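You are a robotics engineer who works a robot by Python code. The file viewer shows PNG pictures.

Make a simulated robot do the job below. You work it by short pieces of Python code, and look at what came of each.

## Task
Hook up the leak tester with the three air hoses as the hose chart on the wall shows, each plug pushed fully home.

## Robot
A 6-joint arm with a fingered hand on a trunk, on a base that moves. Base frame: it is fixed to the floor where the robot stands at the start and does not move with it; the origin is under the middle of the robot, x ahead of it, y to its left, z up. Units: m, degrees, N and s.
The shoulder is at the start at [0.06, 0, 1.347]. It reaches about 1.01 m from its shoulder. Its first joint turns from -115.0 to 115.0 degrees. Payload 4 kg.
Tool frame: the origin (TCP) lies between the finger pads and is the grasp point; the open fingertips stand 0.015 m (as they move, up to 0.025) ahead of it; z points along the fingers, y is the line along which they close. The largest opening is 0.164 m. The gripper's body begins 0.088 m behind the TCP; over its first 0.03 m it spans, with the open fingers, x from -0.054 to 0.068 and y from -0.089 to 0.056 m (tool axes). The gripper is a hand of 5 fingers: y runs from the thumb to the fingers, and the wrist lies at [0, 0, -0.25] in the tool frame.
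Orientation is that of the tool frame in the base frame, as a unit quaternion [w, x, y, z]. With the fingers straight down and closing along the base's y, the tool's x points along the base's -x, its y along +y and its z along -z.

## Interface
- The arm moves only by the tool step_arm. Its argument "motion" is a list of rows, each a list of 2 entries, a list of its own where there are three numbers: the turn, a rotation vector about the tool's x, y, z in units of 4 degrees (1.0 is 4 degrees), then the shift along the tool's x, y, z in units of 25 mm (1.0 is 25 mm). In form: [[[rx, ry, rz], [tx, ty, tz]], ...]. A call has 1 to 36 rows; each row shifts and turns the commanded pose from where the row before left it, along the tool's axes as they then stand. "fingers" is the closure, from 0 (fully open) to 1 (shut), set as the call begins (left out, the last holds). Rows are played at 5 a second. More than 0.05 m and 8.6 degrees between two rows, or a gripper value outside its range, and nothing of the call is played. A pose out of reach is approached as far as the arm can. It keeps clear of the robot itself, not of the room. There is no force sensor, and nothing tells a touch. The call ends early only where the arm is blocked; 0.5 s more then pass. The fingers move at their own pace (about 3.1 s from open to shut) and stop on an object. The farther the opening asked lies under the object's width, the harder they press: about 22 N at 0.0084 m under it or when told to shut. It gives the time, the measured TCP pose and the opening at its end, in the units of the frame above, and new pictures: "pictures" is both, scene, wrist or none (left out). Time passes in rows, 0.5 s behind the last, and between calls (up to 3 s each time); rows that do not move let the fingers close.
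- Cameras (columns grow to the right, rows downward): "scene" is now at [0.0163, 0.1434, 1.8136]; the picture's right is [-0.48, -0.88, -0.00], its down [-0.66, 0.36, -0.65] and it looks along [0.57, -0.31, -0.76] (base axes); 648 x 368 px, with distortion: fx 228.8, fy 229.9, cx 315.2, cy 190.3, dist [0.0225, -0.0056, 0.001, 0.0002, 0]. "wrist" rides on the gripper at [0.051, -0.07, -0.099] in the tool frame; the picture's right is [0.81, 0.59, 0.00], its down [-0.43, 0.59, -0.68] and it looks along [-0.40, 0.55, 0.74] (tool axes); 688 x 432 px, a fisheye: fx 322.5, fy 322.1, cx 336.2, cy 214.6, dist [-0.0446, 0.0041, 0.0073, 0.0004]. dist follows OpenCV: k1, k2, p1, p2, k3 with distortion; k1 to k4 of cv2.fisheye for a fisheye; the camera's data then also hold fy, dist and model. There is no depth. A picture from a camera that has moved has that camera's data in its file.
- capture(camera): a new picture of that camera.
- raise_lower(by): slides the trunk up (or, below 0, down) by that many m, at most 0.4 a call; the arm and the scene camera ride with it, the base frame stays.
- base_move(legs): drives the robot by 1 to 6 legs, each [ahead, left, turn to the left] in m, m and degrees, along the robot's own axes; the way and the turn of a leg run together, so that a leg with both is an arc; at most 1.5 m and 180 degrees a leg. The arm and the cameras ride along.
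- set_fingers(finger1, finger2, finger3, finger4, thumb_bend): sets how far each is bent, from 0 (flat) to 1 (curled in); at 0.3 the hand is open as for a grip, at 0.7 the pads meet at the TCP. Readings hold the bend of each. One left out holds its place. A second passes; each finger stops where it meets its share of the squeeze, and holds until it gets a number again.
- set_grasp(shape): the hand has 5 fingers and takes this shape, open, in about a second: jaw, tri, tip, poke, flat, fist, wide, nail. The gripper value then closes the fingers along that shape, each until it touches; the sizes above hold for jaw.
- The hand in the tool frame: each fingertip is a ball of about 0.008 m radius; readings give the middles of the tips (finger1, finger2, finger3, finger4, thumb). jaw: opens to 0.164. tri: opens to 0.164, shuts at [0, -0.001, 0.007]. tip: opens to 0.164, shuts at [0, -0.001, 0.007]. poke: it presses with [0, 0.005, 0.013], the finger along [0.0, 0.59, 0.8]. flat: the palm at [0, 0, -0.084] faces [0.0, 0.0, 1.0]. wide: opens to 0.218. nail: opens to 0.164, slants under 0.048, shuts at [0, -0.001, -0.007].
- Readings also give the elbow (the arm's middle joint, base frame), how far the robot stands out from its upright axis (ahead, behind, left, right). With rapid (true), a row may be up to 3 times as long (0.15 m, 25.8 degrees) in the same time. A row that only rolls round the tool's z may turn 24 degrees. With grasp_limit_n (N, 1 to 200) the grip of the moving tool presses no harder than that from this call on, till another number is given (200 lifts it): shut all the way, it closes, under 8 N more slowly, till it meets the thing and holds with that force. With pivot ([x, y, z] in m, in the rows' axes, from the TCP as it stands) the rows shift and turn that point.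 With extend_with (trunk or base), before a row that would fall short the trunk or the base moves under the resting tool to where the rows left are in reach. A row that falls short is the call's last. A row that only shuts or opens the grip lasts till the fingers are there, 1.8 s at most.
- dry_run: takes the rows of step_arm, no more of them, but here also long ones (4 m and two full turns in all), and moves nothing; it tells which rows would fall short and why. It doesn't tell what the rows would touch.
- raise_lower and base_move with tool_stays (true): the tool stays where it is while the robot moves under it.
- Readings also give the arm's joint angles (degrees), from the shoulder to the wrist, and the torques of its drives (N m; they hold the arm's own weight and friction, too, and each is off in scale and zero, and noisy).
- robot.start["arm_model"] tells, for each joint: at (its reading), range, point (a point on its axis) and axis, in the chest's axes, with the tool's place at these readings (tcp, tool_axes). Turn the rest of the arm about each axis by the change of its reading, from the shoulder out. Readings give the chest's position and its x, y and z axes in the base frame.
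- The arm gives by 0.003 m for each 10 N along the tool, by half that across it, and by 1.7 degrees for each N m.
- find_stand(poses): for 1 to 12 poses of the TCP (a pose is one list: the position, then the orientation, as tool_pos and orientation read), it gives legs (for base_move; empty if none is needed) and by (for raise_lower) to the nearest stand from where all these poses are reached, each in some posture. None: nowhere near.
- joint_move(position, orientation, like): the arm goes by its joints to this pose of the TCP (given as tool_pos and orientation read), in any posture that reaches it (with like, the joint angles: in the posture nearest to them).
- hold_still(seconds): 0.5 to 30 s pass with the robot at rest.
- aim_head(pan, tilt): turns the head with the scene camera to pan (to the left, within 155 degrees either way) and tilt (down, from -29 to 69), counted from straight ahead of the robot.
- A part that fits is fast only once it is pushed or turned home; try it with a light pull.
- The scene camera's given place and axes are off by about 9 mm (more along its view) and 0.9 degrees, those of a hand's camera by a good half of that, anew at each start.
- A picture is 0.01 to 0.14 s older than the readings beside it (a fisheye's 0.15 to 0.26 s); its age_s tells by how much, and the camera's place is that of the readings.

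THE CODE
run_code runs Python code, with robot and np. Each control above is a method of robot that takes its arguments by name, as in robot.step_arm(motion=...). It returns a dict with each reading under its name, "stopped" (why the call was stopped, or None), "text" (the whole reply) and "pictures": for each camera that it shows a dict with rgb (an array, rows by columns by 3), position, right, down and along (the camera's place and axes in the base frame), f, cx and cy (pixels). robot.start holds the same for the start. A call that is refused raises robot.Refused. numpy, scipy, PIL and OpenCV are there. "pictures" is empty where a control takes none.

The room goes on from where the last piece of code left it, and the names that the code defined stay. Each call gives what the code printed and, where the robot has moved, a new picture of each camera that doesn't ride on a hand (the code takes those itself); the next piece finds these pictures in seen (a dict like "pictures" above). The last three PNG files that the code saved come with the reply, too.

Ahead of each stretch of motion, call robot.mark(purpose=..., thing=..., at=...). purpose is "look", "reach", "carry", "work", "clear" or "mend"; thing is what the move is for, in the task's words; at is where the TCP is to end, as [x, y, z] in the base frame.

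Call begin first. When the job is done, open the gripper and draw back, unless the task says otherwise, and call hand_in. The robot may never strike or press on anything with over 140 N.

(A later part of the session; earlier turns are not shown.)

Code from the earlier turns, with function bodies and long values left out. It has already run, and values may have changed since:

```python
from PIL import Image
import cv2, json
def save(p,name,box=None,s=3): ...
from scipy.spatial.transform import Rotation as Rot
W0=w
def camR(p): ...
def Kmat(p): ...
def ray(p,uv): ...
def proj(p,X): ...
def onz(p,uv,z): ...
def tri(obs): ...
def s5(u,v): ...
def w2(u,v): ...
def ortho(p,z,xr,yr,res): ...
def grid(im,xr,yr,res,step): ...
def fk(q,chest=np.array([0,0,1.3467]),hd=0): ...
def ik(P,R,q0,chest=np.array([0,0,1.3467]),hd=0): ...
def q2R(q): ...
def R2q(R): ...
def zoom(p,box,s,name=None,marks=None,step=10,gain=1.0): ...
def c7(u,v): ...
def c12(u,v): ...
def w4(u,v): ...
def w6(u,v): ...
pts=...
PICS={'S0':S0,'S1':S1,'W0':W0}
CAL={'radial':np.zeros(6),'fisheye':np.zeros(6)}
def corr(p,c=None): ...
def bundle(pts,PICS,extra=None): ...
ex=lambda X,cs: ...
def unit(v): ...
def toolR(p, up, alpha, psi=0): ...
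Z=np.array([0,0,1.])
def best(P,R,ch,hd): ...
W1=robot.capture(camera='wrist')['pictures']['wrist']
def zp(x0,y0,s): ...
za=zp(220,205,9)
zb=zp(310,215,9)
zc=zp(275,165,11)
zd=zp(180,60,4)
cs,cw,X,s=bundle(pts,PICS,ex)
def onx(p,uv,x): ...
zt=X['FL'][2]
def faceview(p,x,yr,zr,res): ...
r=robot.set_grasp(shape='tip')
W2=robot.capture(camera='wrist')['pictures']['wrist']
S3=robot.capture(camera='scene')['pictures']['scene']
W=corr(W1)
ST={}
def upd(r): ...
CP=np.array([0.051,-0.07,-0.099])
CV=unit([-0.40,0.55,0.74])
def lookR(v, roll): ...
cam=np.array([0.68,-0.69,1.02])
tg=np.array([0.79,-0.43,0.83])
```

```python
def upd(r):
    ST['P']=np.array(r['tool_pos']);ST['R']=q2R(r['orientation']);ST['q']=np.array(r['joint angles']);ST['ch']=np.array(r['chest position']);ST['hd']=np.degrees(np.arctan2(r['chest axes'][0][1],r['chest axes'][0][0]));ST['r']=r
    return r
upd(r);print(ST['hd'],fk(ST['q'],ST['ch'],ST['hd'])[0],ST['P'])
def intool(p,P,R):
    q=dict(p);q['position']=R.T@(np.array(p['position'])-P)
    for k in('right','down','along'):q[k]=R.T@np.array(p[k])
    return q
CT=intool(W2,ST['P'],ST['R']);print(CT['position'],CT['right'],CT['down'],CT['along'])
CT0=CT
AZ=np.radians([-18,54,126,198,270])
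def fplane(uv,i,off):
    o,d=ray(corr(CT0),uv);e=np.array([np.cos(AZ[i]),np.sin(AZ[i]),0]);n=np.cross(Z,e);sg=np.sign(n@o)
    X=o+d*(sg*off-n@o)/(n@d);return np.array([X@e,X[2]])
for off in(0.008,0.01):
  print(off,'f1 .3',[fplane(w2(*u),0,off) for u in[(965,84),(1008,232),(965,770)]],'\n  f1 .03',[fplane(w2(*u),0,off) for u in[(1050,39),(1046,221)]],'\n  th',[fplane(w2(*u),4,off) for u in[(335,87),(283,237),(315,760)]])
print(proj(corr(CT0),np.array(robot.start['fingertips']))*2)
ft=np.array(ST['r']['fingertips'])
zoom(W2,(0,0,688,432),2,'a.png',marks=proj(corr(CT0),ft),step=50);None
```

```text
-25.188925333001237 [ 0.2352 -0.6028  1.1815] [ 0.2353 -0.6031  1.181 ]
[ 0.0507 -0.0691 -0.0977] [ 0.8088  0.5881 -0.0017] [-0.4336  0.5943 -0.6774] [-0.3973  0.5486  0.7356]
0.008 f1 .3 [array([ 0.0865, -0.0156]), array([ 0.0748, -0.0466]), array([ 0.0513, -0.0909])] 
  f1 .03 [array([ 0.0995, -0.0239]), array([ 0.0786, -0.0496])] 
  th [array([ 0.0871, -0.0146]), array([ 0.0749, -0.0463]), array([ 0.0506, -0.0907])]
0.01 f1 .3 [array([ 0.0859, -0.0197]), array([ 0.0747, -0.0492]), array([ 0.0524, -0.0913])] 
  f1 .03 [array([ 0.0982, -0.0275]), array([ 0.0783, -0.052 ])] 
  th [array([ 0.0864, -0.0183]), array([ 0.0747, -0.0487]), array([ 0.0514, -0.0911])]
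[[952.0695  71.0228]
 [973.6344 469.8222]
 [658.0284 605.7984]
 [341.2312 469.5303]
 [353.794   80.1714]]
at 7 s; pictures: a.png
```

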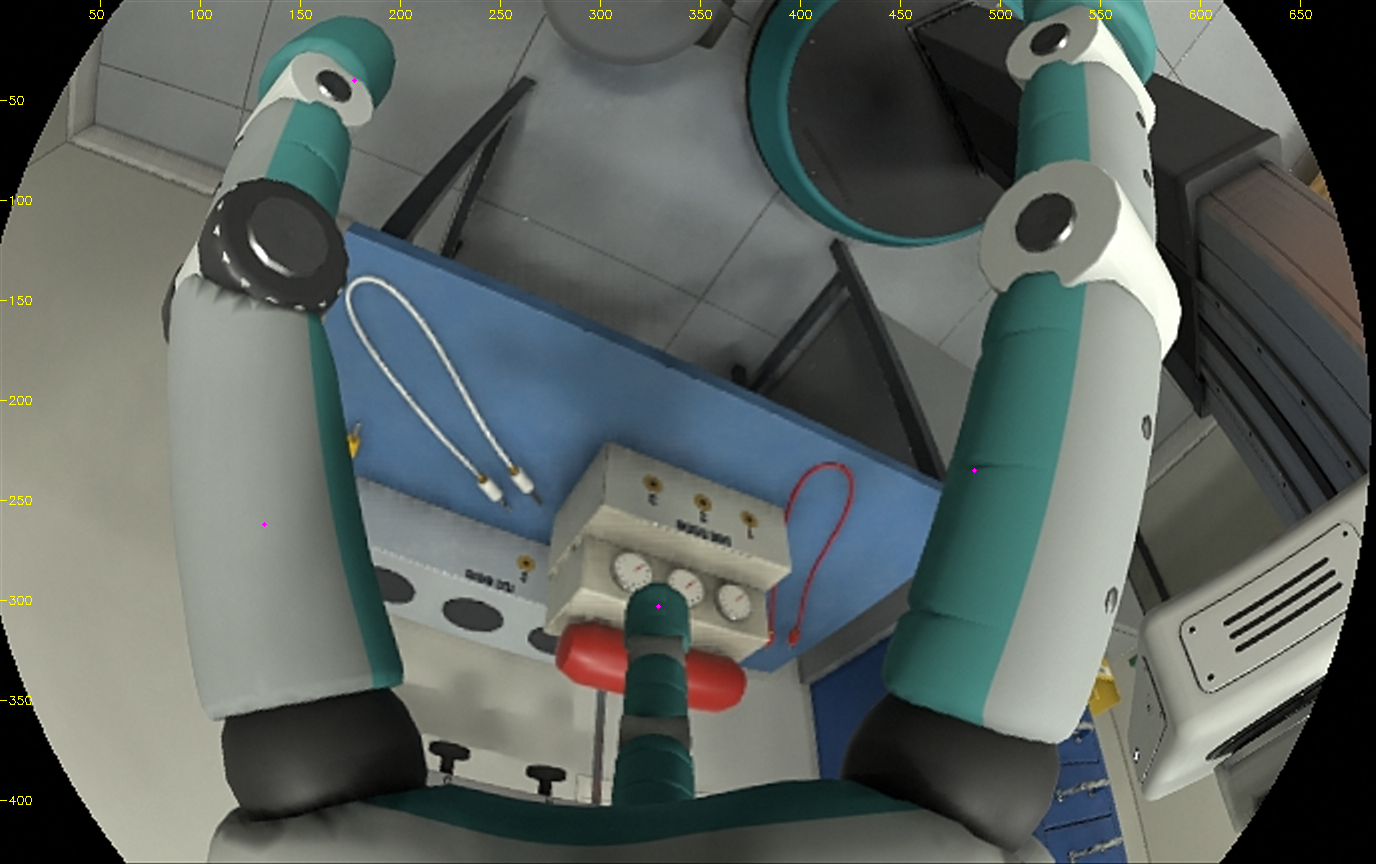

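```python
ZT=0.798
BOX={'table':([0.478,-0.79,0.76],[0.98,0.022,ZT]),'tlow':([0.596,-0.472,ZT],[0.743,-0.246,0.889]),'tup':([0.637,-0.469,0.889],[0.741,-0.249,0.957]),
 'tank':([0.662,-0.46,0.957],[0.725,-0.258,1.02]),'hbase':([0.801,-0.72,ZT],[0.955,-0.335,0.888]),'bar':([0.855,-0.73,1.06],[0.90,-0.325,1.135]),
 'postL':([0.87,-0.352,0.888],[0.885,-0.338,1.1]),'postR':([0.87,-0.717,0.888],[0.885,-0.703,1.1]),'wall':([1.0,-2,0],[1.2,1,2.5]),'cab':([0.55,0.10,0],[1.0,0.6,1.45])}
L3=np.array([0.055,0.033,0.023]);MCP=np.array([0.044,-0.093])
BT=[0,0.3,0.7,1.0];BA=np.array([[40,40,42],[34,20.7,8.6],[-4,-30,-45],[-15,-85,-135]])
def fingerpts(b):
    a=np.radians([np.interp(b,BT,BA[:,k]) for k in range(3)]);p=[MCP]
    for l,t in zip(L3,a):p.append(p[-1]+l*np.array([np.sin(t),np.cos(t)]))
    return np.array(p)
def handsph(b):
    S=[]
    for i in range(5):
        p=fingerpts(b[i]);e=np.array([np.cos(AZ[i]),np.sin(AZ[i]),0])
        for k,(n,r0) in enumerate([(4,0.0115),(3,0.0105),(2,0.0095)]):
            for t in np.arange(n)/n:
                c=p[k]+(p[k+1]-p[k])*t;S.append([*(e*c[0]+Z*c[1]),r0,i])
        S.append([*(e*p[3,0]+Z*p[3,1]),0.0082,i])
    for z in(-0.10,-0.125):
        for a in np.arange(10)*np.pi/5:S.append([0.043*np.cos(a),0.043*np.sin(a),z,0.013,5])
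    for z in(-0.15,-0.18,-0.21,-0.25):S.append([0,0,z,0.048,6])
    S.append([0.056,-0.077,-0.11,0.024,7]);S.append([0.04,-0.055,-0.125,0.022,7])
    return np.array(S)
PN=['f1','f2','f3','f4','th','palm','wrist','cam']
def clear(P,R,b,skip=(),boxes=None,full=False):
    S=handsph(b);C=S[:,:3]@R.T+P;out={}
    for n,(lo,hi) in (boxes or BOX).items():
        if n in skip:continue
        d=np.maximum(np.array(lo)-C,C-np.array(hi));dd=np.linalg.norm(np.maximum(d,0),axis=1)+np.minimum(d.max(1),0)-S[:,3]
        k=dd.argmin();out[n]=(round(float(dd[k]),4),PN[int(S[k,4])])
    if full:return {k:v for k,v in out.items() if v[0]<0.03}
    n=min(out,key=lambda k:out[k][0]);return out[n][0],n,out[n][1]
from scipy.spatial.transform import Slerp
def path(wps,P0=None,R0=None,v=0.04,w=7.0,ease=True,blend=0.0):
    P0=ST['P'] if P0 is None else P0;R0=ST['R'] if R0 is None else R0
    Ps=np.array([P0]+[np.array(a,float) for a,b in wps]);Rs=Rot.from_matrix([R0]+[b for a,b in wps])
    seg=[max(np.linalg.norm(Ps[i+1]-Ps[i])/v,np.degrees((Rs[i].inv()*Rs[i+1]).magnitude())/w,1e-3) for i in range(len(wps))]
    T=np.r_[0,np.cumsum(seg)];n=int(np.ceil(T[-1]))
    wt=np.ones(n)
    if ease and n>=3: wt=np.r_[0.5,np.ones(n-1),0.5]
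    t=np.cumsum(wt)/wt.sum()*T[-1];t[-1]=T[-1];sl=Slerp(T,Rs)
    PP=np.array([[np.interp(x,T,Ps[:,k]) for k in range(3)] for x in t])
    for _ in range(int(blend)):
        A=np.vstack([P0,PP]);PP[:-1]=0.25*A[:-2]+0.5*A[1:-1]+0.25*A[2:]
    return [(p,sl(min(x,T[-1])).as_matrix()) for p,x in zip(PP,t)]
def rows(ps,P0=None,R0=None):
    P=ST['P'] if P0 is None else P0;R=ST['R'] if R0 is None else R0;out=[]
    for p,r in ps:
        out.append([(np.degrees(Rot.from_matrix(R.T@r).as_rotvec())/4).tolist(),(R.T@(p-P)/0.025).tolist()]);P,R=p,r
    return out
def check(ps,b,q=None,skip=(),ch=None,hd=None,verbose=False):
    q=ST['q'] if q is None else q;worst=(9,);em=0;dq=0
    for i,(p,r) in enumerate(ps):
        q2,e=ik(p,r,q,ST['ch'] if ch is None else ch,ST['hd'] if hd is None else hd);dq=max(dq,np.abs(q2-q).max());q=q2;em=max(em,e);c=clear(p,r,b,skip)
        if verbose:print(i,p,q.round(0),round(e,1),c)
        if c[0]<worst[0]:worst=c+(i,)
    print('n',len(ps),'ikerr',round(em,1),'dq',round(dq),'qend',q.round(0),'clear',worst);return q
for b in(0.03,0.3,0.7):print(fingerpts(b)[3])
cam=np.array([0.675,-0.70,1.05])
for roll in(110,120,135,150):
    R=lookR(tg-cam,roll);P=cam-R@CP
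    print(roll,P,clear(P,R,[.03,.3,.3,.03,.3],full=True),[ (q.round(0),round(e)) for q,e in [ik(P,R,q0,ST['ch'],ST['hd']) for q0 in (ST['q'],[50,70,0,70,-100,-40,-80],[50,70,0,70,70,40,100])]])
```

```text
[ 0.1136 -0.0066]
[0.0899 0.0062]
[0.0074 0.0067]
110 [ 0.7188 -0.605   0.9703] {} [(array([  30.,   66.,    0.,   84.,  -95.,  -46., -101.]), 0), (array([  30.,   66.,    0.,   84.,  -95.,  -46., -101.]), 0), (array([30., 66.,  0., 84., 85., 46., 79.]), 0)]
120 [ 0.7184 -0.6052  0.9698] {} [(array([  28.,   63.,    0.,   86., -100.,  -40.,  -88.]), 0), (array([  28.,   63.,    0.,   86., -100.,  -40.,  -88.]), 0), (array([28., 63.,  0., 86., 80., 40., 92.]), 0)]
135 [ 0.7178 -0.6053  0.9693] {} [(array([  15.,   57.,    0.,   87.,    8.,   15., -172.]), 73), (array([  25.,   61.,    0.,   85., -116.,  -33.,  -60.]), 0), (array([ 25.,  61.,   0.,  85.,  64.,  33., 120.]), 0)]
150 [ 0.7171 -0.6054  0.9689] {} [(array([  17.,   60.,    0.,   78.,   15.,   32., -172.]), 41), (array([  22.,   61.,    0.,   80., -139.,  -33.,  -25.]), 0), (array([ 22.,  61.,   0.,  80.,  41.,  33., 155.]), 0)]
at 7 s; pictures: none, as the robot has not moved
```

```python
R=lookR(tg-cam,120);P=cam-R@CP;q,e=ik(P,R,[28,63,0,86,-100,-40,-88],ST['ch'],ST['hd'])
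def jcheck(q1,b,q0=None):
    q0=ST['q'] if q0 is None else q0;o=[]
    for t in np.linspace(0,1,11):
        p,rr,_=fk(q0+(q1-q0)*t,ST['ch'],ST['hd']);o.append((clear(p,rr,b),p))
    return min(o,key=lambda x:x[0][0])
c=jcheck(q,[.03,.3,.3,.03,.3]);print(c)
if c[0][0]>0.025:
    robot.mark(purpose='look',thing='sockets of the test heads, above the white plugs',at=P.tolist())
    r=upd(robot.joint_move(position=P.tolist(),orientation=R2q(R),like=q.tolist()));print(r['text'])
    W3=robot.capture(camera='wrist')['pictures']['wrist'];PICS['W3']=W3
    zoom(W3,(0,0,688,432),2,'a.png',step=50)
```

```text
((0.0418, 'tup', 'f3'), array([ 0.7184, -0.6052,  0.9698]))
time: 11.1
tool_pos: [0.7188, -0.6046, 0.97]
orientation: [0.361, -0.43, 0.819, -0.114]
gripper_width: 0.1637
shape: tip
bend: [0.08, 0.3, 0.3, 0.08, 0.3]
fingertips: [[0.1085, -0.0352, -0.0067], [0.0531, 0.0727, 0.0069], [-0.0529, 0.073, 0.007], [-0.1094, -0.0353, -0.0072], [-0.0001, -0.0893, 0.0073]]
joint angles: [28.4, 62.4, 0.0, 86.4, -99.2, -39.7, -88.7]
joint torques: [0.31, -26.51, -0.21, -6.59, 0.44, -0.46, -0.18]
elbow: [0.4015, -0.4397, 1.478]
trunk travel left (down, up): [-0.875, 0.115]
robot x, y, heading: [0.1528, -0.151, -25.3]
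stands out: [0.798, 0.327, 0.315, 0.333]
chest position: [0.1523, -0.1498, 1.3462]
chest axes: [[0.9049, -0.4256, -0.0019], [0.4256, 0.9049, 0.0003], [0.0016, -0.001, 1.0]]
head pan, tilt: [-12.1, 54.0]
at 11 s; pictures: scene, a.png
```

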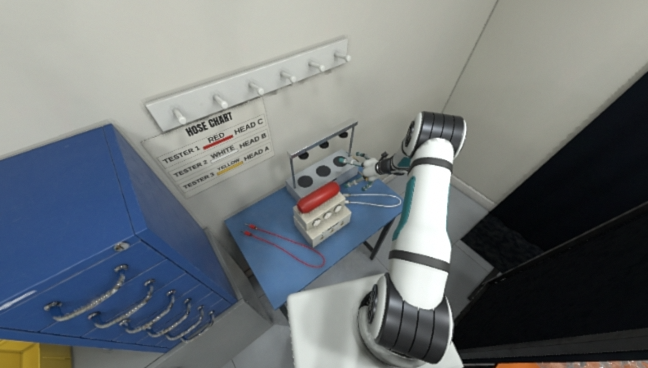

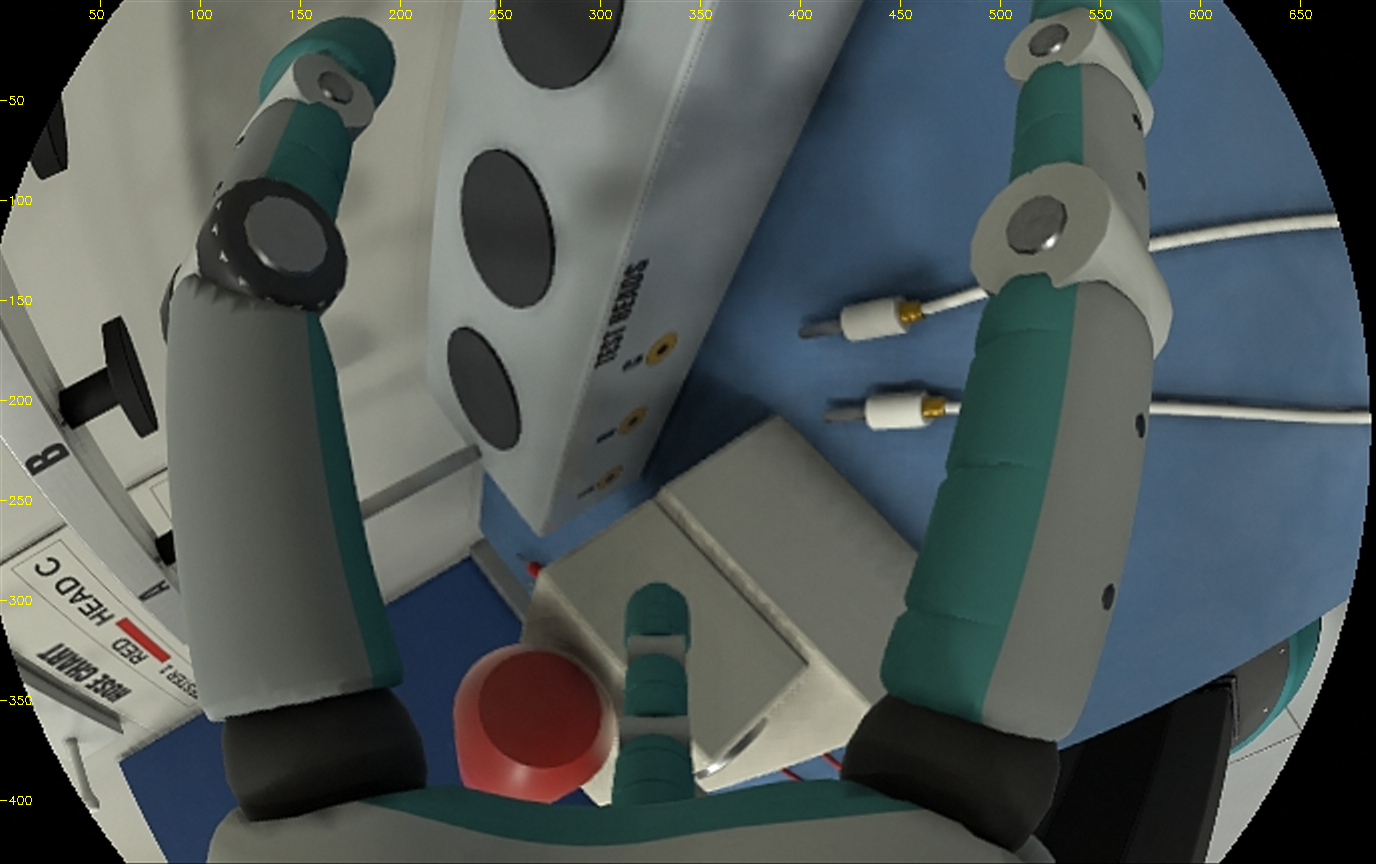

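```python
zoom(W3,(255,150,405,300),7,'a.png',gain=1.4)
zoom(W3,(390,135,490,225),10,'b.png',gain=1.3)
zoom(W3,(220,270,460,410),5,'c.png',gain=1.4,step=20)
```

```text
at 11 s; pictures: a.png, b.png, c.png
```

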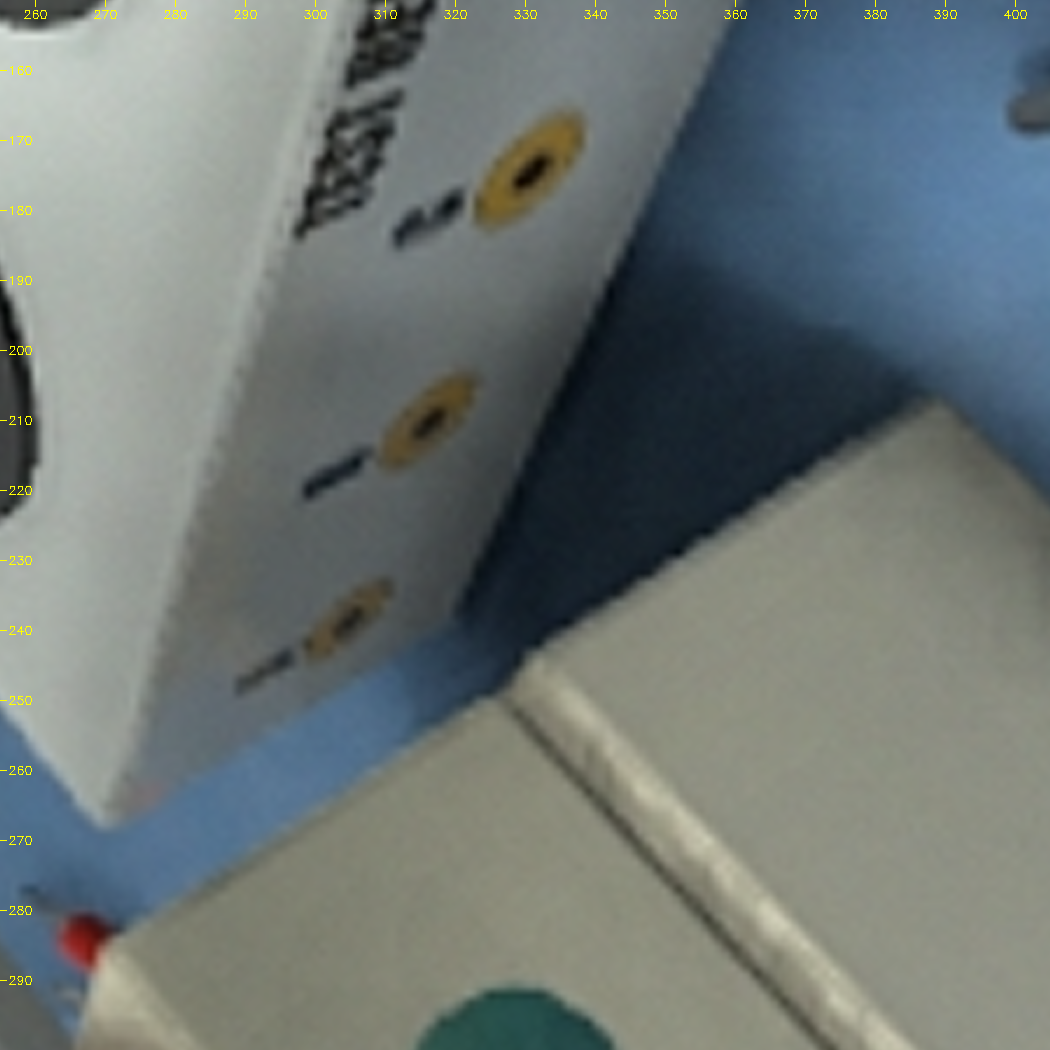

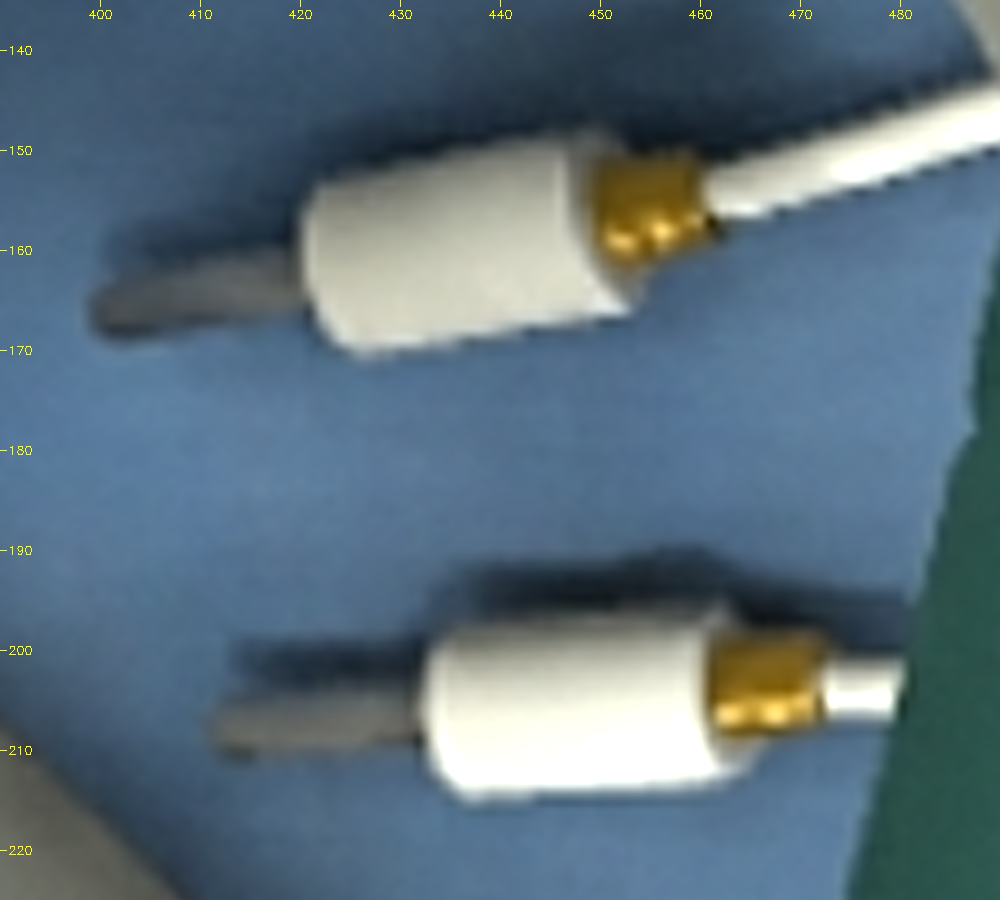

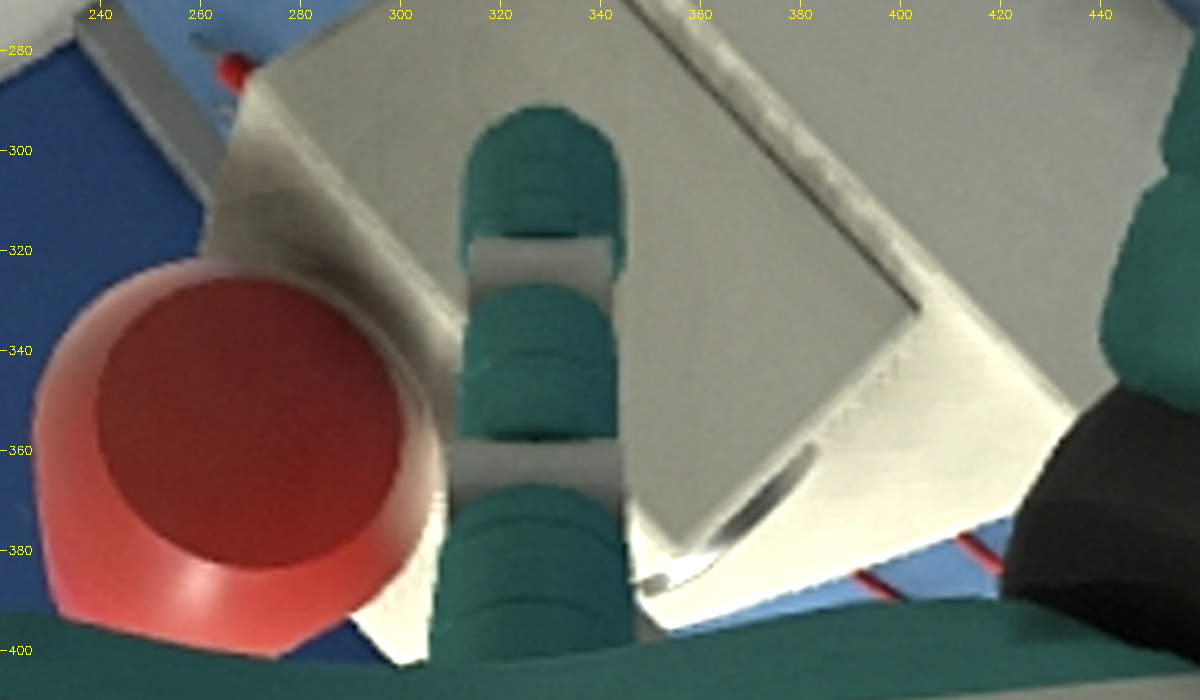

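```python
ya=zp(255,150,7);yb=zp(390,135,10);yc=zp(220,270,5)
pts['pC']=[('W1',za(381,686)),('W3',ya(530,171))]
pts['tBRb']=[('W1',za(508,478)),('W3',ya(935,395))]
pts['tBRt']=[('W1',za(474,757)),('W3',ya(533,653))]
pts['uBRt']=[('W1',za(459,990)),('W3',ya(110,938))]
pts['uFRt']+=[('W3',yc(685,548))]
pts['uFRb']=[('W1',za(655,555)),('W3',yc(920,310))]
pts['padB']+=[('W3',w2(508,229))]
pts['w1']+=[('W3',yb(466,243))];pts['w2']+=[('W3',yb(577,705))]
pts['r1']+=[('W3',ya(84,940))]
cs,cw,X,s=bundle(pts,PICS,ex);print(np.degrees(cs[:3]),cs[3:],np.degrees(cw[:3]),cw[3:],np.sqrt(np.mean(s.fun**2)))
for k,v in X.items():print(k,v)
CAL['radial']=cs;CAL['fisheye']=cw
W=corr(W3);xf=X['pC'][0];zt=X['FL'][2]
for n,uv in [('B',ya(429,421)),('A',ya(348,620)),('hFLb',ya(458,620)),('hFLt',ya(106,828))]:print(n,onx(W,uv,xf))
for n,uv in [('tip',yb(90,313)),('front',yb(325,267)),('rear',yb(608,222)),('fer',yb(710,198)),('tip',yb(212,728)),('front',yb(445,712)),('rear',yb(725,690)),('fer',yb(825,685)),('side',yb(580,608)),('side',yb(590,794))]:print(n,onz(W,uv,X['w1'][2]))
print([onz(W,uv,zt) for uv in (ya(458,620),ya(738,0))])
```

```text
[ 1.2168 -0.6222  0.2808] [ 0.0012  0.0003 -0.0011] [-0.6257  0.5465 -0.0935] [ 0.0027  0.0018 -0.0081] 0.6149334675469165
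FL [0.4805 0.0213 0.8036]
BL [0.979  0.0207 0.8038]
r1 [ 0.865  -0.0725  0.8124]
r2 [ 0.8418 -0.0388  0.8135]
p1 [ 0.5963 -0.2981  0.8422]
p2 [ 0.5962 -0.3579  0.8416]
y1 [ 0.7434 -0.7296  0.8126]
y2 [ 0.7414 -0.7754  0.8128]
padC [ 0.8753 -0.6437  0.8939]
padB [ 0.875  -0.5255  0.894 ]
g1 [ 0.6349 -0.298   0.9286]
tFLb [ 0.5975 -0.2457  0.8046]
hA [ 0.8768 -0.4088  1.0797]
hB [ 0.8771 -0.5275  1.0793]
hFRb [ 0.802  -0.7177  0.8038]
hFRt [ 0.8039 -0.7177  0.8911]
foot [ 0.5208 -0.0072 -0.001 ]
p3 [ 0.5947 -0.4186  0.8427]
tFRb [ 0.5937 -0.4722  0.8077]
tFRt [ 0.5958 -0.4704  0.8927]
tFLt [ 0.5964 -0.2459  0.8955]
uFLt [ 0.6422 -0.2498  0.9613]
uFRt [ 0.6382 -0.4689  0.9607]
uBLt [ 0.739  -0.2474  0.9674]
tBLt [ 0.7333 -0.2406  0.9055]
hBLt [ 0.9289 -0.3246  0.9112]
FR [ 0.4773 -0.7905  0.7955]
w1 [ 0.7242 -0.561   0.8117]
w2 [ 0.6909 -0.5336  0.8139]
pC [ 0.7988 -0.4862  0.8438]
tBRb [ 0.7395 -0.4755  0.8076]
tBRt [ 0.7408 -0.4746  0.8937]
uBRt [ 0.7406 -0.4708  0.9617]
uFRb [ 0.6383 -0.4686  0.8982]
B [ 0.7988 -0.4273  0.8444]
A [ 0.7988 -0.3685  0.8453]
hFLb [ 0.7988 -0.3363  0.8057]
hFLt [ 0.7988 -0.3409  0.8977]
tip [ 0.7511 -0.5271  0.8117]
front [ 0.7339 -0.549   0.8117]
rear [ 0.7148 -0.5723  0.8117]
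fer [ 0.7087 -0.5807  0.8117]
tip [ 0.7179 -0.4993  0.8117]
front [ 0.7004 -0.5209  0.8117]
rear [ 0.6815 -0.5447  0.8117]
fer [ 0.675  -0.5525  0.8117]
side [ 0.6964 -0.5402  0.8117]
side [ 0.6849 -0.5257  0.8117]
[array([ 0.7999, -0.3332,  0.8036]), array([ 0.8007, -0.5035,  0.8036])]
at 11 s; pictures: none, as the robot has not moved
```

```python
ZT=0.8035
BOX={'table':([0.478,-0.79,0.76],[0.98,0.022,ZT]),'tlow':([0.595,-0.474,ZT],[0.7405,-0.244,0.895]),'tup':([0.632,-0.470,0.895],[0.7405,-0.248,0.962]),
 'tank':([0.660,-0.46,0.962],[0.722,-0.258,1.025]),'hbase':([0.799,-0.719,ZT],[0.955,-0.335,0.894]),'bar':([0.853,-0.73,1.07],[0.90,-0.325,1.14]),
 'postL':([0.868,-0.352,0.894],[0.885,-0.338,1.1]),'postR':([0.868,-0.717,0.894],[0.885,-0.703,1.1]),'wall':([1.0,-2,0],[1.2,1,2.5]),'cab':([0.55,0.10,0],[1.0,0.6,1.45])}
robot.mark(purpose='reach',thing='leak tester',at=ST['P'].tolist())
r=upd(robot.set_fingers(finger1=0.55,finger2=0.55,finger3=0.55,finger4=1.0,thumb_bend=0.55));print(r['text'])
W4=robot.capture(camera='wrist')['pictures']['wrist']
r2=robot.capture(camera='scene');S4=r2['pictures']['scene']
zoom(W4,(0,0,688,432),2,'a.png',marks=proj(corr(CT0),np.array(r['fingertips'])),step=50);zoom(S4,(325,140,405,200),12,'b.png');None
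```

```text
time: 12.4
tool_pos: [0.7187, -0.6045, 0.9697]
orientation: [0.361, -0.43, 0.819, -0.114]
gripper_width: 0.065
shape: fingers
bend: [0.34, 0.47, 0.47, 0.34, 0.37]
fingertips: [[0.0744, -0.0242, 0.0123], [0.0312, 0.0426, 0.0126], [-0.031, 0.0428, 0.0117], [-0.0748, -0.0242, 0.0121], [0.0002, -0.0523, 0.0123]]
joint angles: [28.4, 62.5, 0.0, 86.4, -99.2, -39.7, -88.7]
joint torques: [0.22, -26.53, -0.26, -6.88, 0.49, -0.54, -0.19]
elbow: [0.4015, -0.4397, 1.478]
trunk travel left (down, up): [-0.875, 0.115]
robot x, y, heading: [0.1528, -0.151, -25.3]
stands out: [0.769, 0.327, 0.315, 0.333]
chest position: [0.1524, -0.1499, 1.3462]
chest axes: [[0.9049, -0.4256, -0.0019], [0.4256, 0.9049, 0.0003], [0.0016, -0.0011, 1.0]]
head pan, tilt: [-12.1, 54.0]
at 12 s; pictures: scene, a.png, b.png
```

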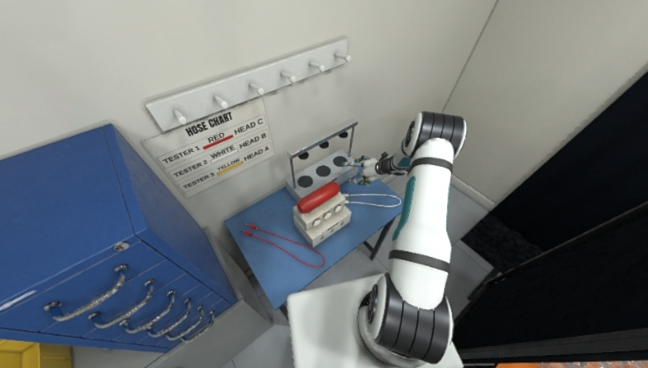

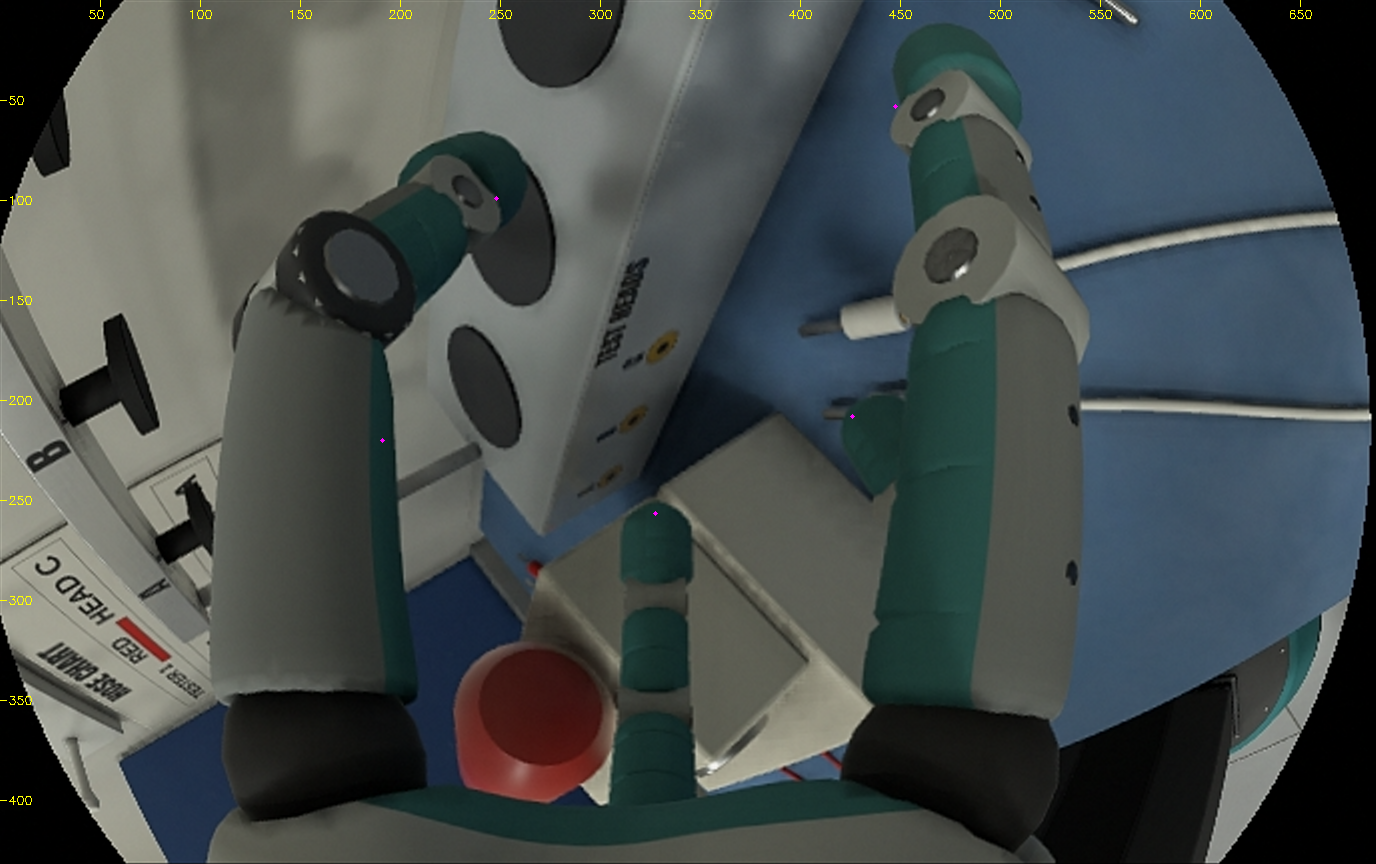

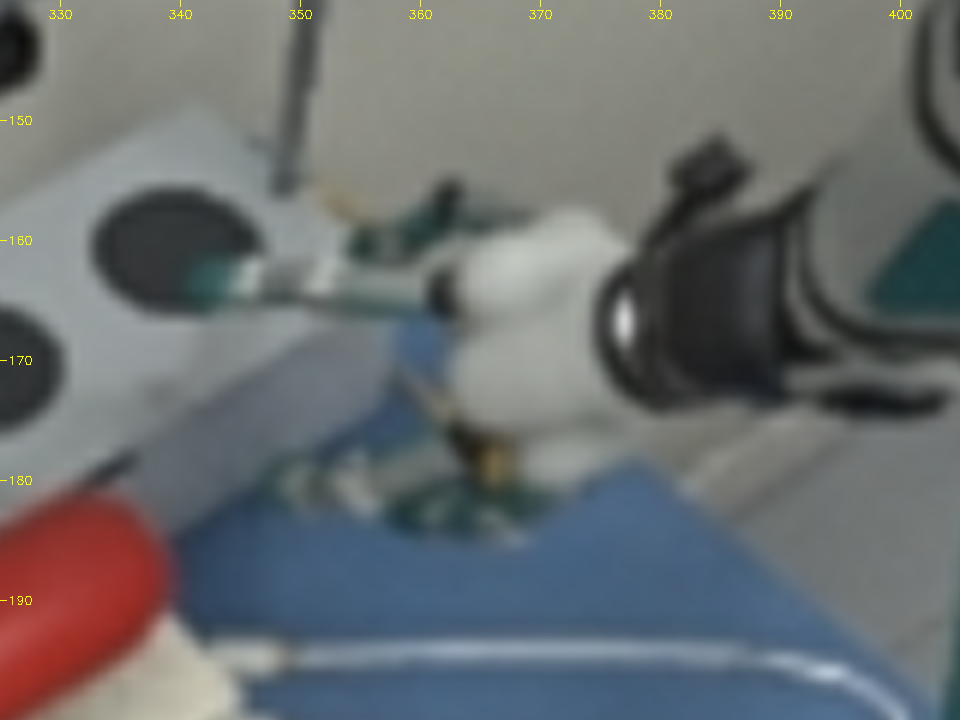

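```python
r2=robot.capture(camera='wrist');print(r2.keys(),r2['text'])
W4=r2['pictures']['wrist'];zoom(W4,(0,0,688,432),2,'a.png',step=50)
S4=robot.capture(camera='scene')['pictures']['scene'];zoom(S4,(325,140,405,200),12,'b.png')
for cz in(1.346,1.25):
 for zz in([0.3,0.8,-0.5],[0.2,0.85,-0.45],[0.4,0.7,-0.55]):
  zz=unit(zz)
  for psi in(18,-30,60):
    R=toolR([zz[0],zz[1],0],Z,np.degrees(np.arcsin(-zz[2])),psi);P=np.array([0.668,-0.488,0.865])
    q,e=ik(P,R,ST['q'],np.r_[ST['ch'][:2],cz],ST['hd']);print(cz,zz,psi,q.round(0),round(e),clear(P,R,[.7,.7,.7,1,.7],skip=('tlow',)))
```

```text
dict_keys(['stopped', 'text', 'taken', 'pictures']) taken
1.346 [ 0.303   0.8081 -0.5051] 18 [  28.   92.    0.   49. -133.  -81.  104.] 9 (0.0051, 'tup', 'f1')
1.346 [ 0.303   0.8081 -0.5051] -30 [  23.   94.    0.   39. -142.  -81. -172.] 93 (0.0078, 'tup', 'f1')
1.346 [ 0.303   0.8081 -0.5051] 60 [  28.   92.    0.   49. -133.  -81.   62.] 9 (0.0051, 'tup', 'f2')
1.346 [ 0.2036  0.8653 -0.4581] 18 [  27.   92.    0.   50. -135.  -81.  101.] 27 (0.0074, 'tup', 'f1')
1.346 [ 0.2036  0.8653 -0.4581] -30 [  22.   94.    0.   40. -144.  -81. -172.] 106 (0.0083, 'tup', 'f1')
1.346 [ 0.2036  0.8653 -0.4581] 60 [  27.   92.    0.   50. -135.  -81.   59.] 27 (0.0064, 'tup', 'f2')
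1.346 [ 0.4099  0.7172 -0.5635] 18 [  29.   88.    0.   59. -128.  -74.  104.] 0 (0.0011, 'tup', 'f1')
1.346 [ 0.4099  0.7172 -0.5635] -30 [  24.   95.    0.   38. -140.  -81. -172.] 81 (0.0035, 'tup', 'th')
1.346 [ 0.4099  0.7172 -0.5635] 60 [  29.   88.    0.   59. -128.  -74.   62.] 0 (0.0037, 'tup', 'f2')
1.25 [ 0.303   0.8081 -0.5051] 18 [  28.   77.    0.   65. -133.  -81.  104.] 8 (0.0051, 'tup', 'f1')
1.25 [ 0.303   0.8081 -0.5051] -30 [  23.   77.    0.   57. -143.  -81. -172.] 94 (0.0078, 'tup', 'f1')
1.25 [ 0.303   0.8081 -0.5051] 60 [  28.   77.    0.   65. -133.  -81.   62.] 8 (0.0051, 'tup', 'f2')
1.25 [ 0.2036  0.8653 -0.4581] 18 [  27.   77.    0.   65. -135.  -81.  101.] 27 (0.0074, 'tup', 'f1')
1.25 [ 0.2036  0.8653 -0.4581] -30 [  22.   77.    0.   57. -145.  -81. -172.] 107 (0.0083, 'tup', 'f1')
1.25 [ 0.2036  0.8653 -0.4581] 60 [  27.   77.    0.   65. -135.  -81.   59.] 27 (0.0064, 'tup', 'f2')
1.25 [ 0.4099  0.7172 -0.5635] 18 [  29.   73.    0.   73. -128.  -74.  104.] 0 (0.0011, 'tup', 'f1')
1.25 [ 0.4099  0.7172 -0.5635] -30 [  24.   78.    0.   57. -141.  -81. -172.] 82 (0.0035, 'tup', 'th')
1.25 [ 0.4099  0.7172 -0.5635] 60 [  29.   73.    0.   73. -128.  -74.   63.] 0 (0.0037, 'tup', 'f2')
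at 12 s; pictures: a.png, b.png
```

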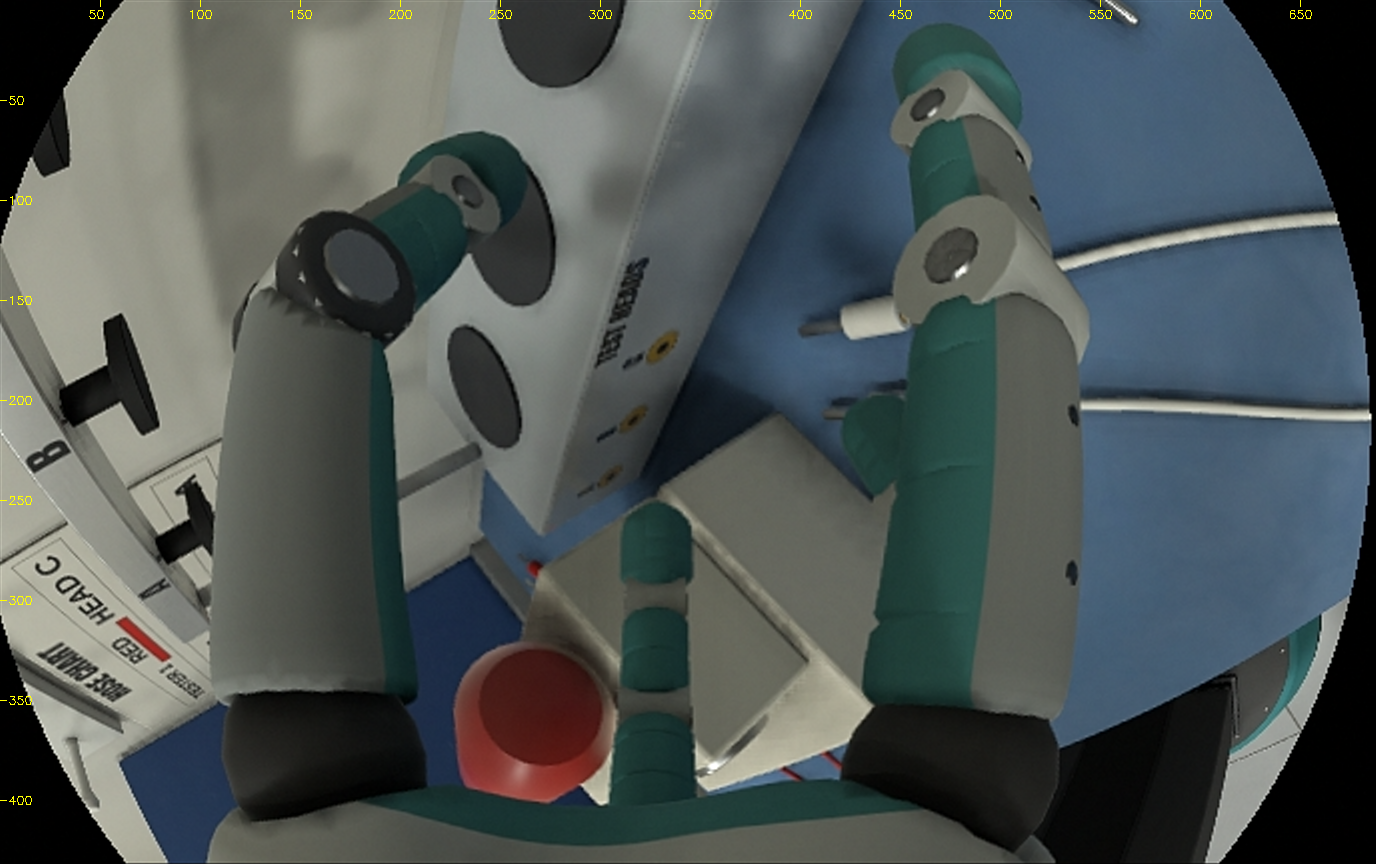

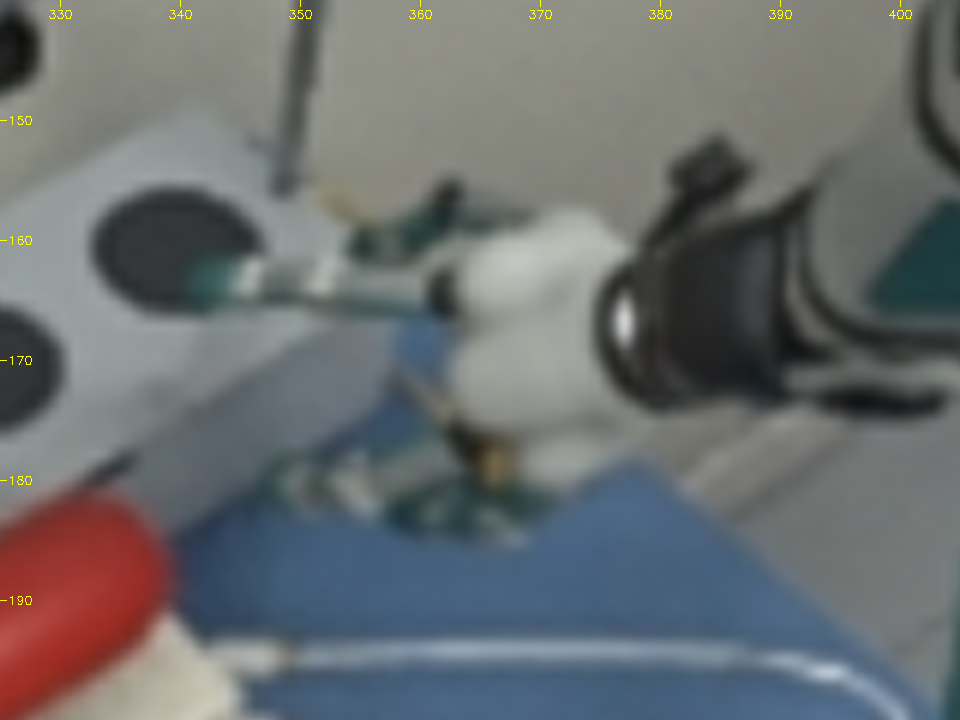

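```python
def go(ps,pictures=None,**kw):
    rs=rows(ps)
    for i in range(0,len(rs),36):
        k=dict(kw)
        if pictures and i+36>=len(rs):k['pictures']=pictures
        r=upd(robot.step_arm(motion=rs[i:i+36],**k))
        if r['stopped']:break
    print('t',r['time'],'stop',r['stopped'],'P',ST['P'],'err mm',((ST['P']-ps[-1][0])*1000).round(1),'deg',np.degrees(Rot.from_matrix(ST['R']@ps[-1][1].T).as_rotvec()).round(1),'q',ST['q'],'\n tq',r['joint torques'],'bend',r['bend'],'w',r['gripper_width'],'ch',r['chest position'])
    return r
zz=unit([0.35,0.76,-0.55]);Rp=toolR([zz[0],zz[1],0],Z,np.degrees(np.arcsin(-zz[2])),18)
P1=np.array([0.660,-0.545,0.915])
ps=path([(P1,Rp)],v=0.02,w=6)
check(ps,[.45,.55,.55,.45,.55]);print(np.degrees(Rot.from_matrix(ST['R'].T@Rp).magnitude()))
for psi in(60,90,120):
    Rq=toolR([zz[0],zz[1],0],Z,np.degrees(np.arcsin(-zz[2])),psi);print(psi,np.degrees(Rot.from_matrix(ST['R'].T@Rq).magnitude()));check(path([(P1,Rq)],v=0.02,w=6),[.45,.55,.55,.45,.55])
for psi in(-54,-90,-130,-162):
    Rq=toolR([zz[0],zz[1],0],Z,np.degrees(np.arcsin(-zz[2])),psi);print(psi,np.degrees(Rot.from_matrix(ST['R'].T@Rq).magnitude()));check(path([(P1,Rq)],v=0.02,w=6),[.45,.55,.55,.45,.55])
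```

```text
n 30 ikerr 9.3 dq 10 qend [  32.   86.    0.   51. -134.  -81.  107.] clear (0.0177, 'tup', 'f1', 29)
171.07306728932434
60 132.28204317513269
n 24 ikerr 9.3 dq 9 qend [  32.   86.    0.   51. -134.  -81.   65.] clear (0.0292, 'tlow', 'f1', 23)
90 105.22204545775942
n 19 ikerr 9.3 dq 10 qend [  32.   86.    0.   51. -134.  -81.   35.] clear (0.0313, 'tup', 'f2', 18)
120 79.54729777870845
n 15 ikerr 9.3 dq 10 qend [  32.   86.    0.   51. -134.  -81.    5.] clear (0.0338, 'tup', 'f2', 14)
-54 122.45904642414965
n 22 ikerr 24.6 dq 6 qend [  30.   86.    0.   49. -137.  -81. -172.] clear (0.0313, 'tup', 'th', 21)
-90 90.60403786670445
n 17 ikerr 9.3 dq 4 qend [  32.   86.    0.   51. -134.  -81. -145.] clear (0.0242, 'tup', 'f4', 14)
-130 59.399477930026976
n 11 ikerr 9.3 dq 5 qend [  32.   86.    0.   52. -134.  -81. -105.] clear (0.0179, 'tup', 'f4', 10)
-162 44.37447430905564
n 9 ikerr 9.3 dq 7 qend [  32.   86.    0.   52. -134.  -81.  -73.] clear (0.0265, 'tup', 'f4', 8)
at 12 s; pictures: none, as the robot has not moved
```

```python
zz=unit([0.47,0.68,-0.56]);Rp=toolR([zz[0],zz[1],0],Z,np.degrees(np.arcsin(-zz[2])),-170)
P1=np.array([0.655,-0.535,0.905])
ps=path([(P1,Rp)],v=0.012,w=4)
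q=check(ps,[.45,.55,.55,.45,.55])
print(ik(np.array([0.668,-0.488,0.865]),Rp,q,ST['ch'],ST['hd']),clear(np.array([0.668,-0.488,0.865]),Rp,[.7,.7,.7,1,.7],full=True))
robot.mark(purpose='reach',thing='leak tester',at=P1.tolist())
r=go(ps,pictures='both');print(r['fingertips'])
W5=r['pictures']['wrist'];zoom(W5,(0,0,688,432),2,'a.png',marks=proj(corr(CT0),np.array(r['fingertips'])),step=50);zoom(r['pictures']['scene'],(315,150,395,220),12,'b.png');None
```

```text
n 11 ikerr 0.0 dq 4 qend [  33.   83.    0.   60. -128.  -75.  -66.] clear (0.02, 'tup', 'f3', 10)
(array([  29.3883,   85.7866,    0.    ,   63.7323, -124.1368,  -70.131 ,  -69.5083]), np.float64(2.7292769504891384e-13)) {'tlow': (-0.0059, 'f3'), 'tup': (0.0023, 'f3')}
t 15.1 stop None P [ 0.6541 -0.5373  0.9057] err mm [-0.9 -2.3  0.7] deg [ 0.2 -0.2  0.3] q [  33.    83.6    0.    59.7 -128.3  -75.7  -65.7] 
 tq [0.47, -28.23, -0.26, -6.57, 0.69, -0.77, -0.23] bend [0.52, 0.55, 0.55, 0.87, 0.55] w 0.034 ch [0.1523, -0.1503, 1.3462]
[[0.0423, -0.0136, 0.0086], [0.0232, 0.0311, 0.0066], [-0.0233, 0.0301, 0.0064], [0.0186, 0.0056, -0.0198], [0.0, -0.0395, 0.007]]
at 15 s; pictures: scene, a.png, b.png
```

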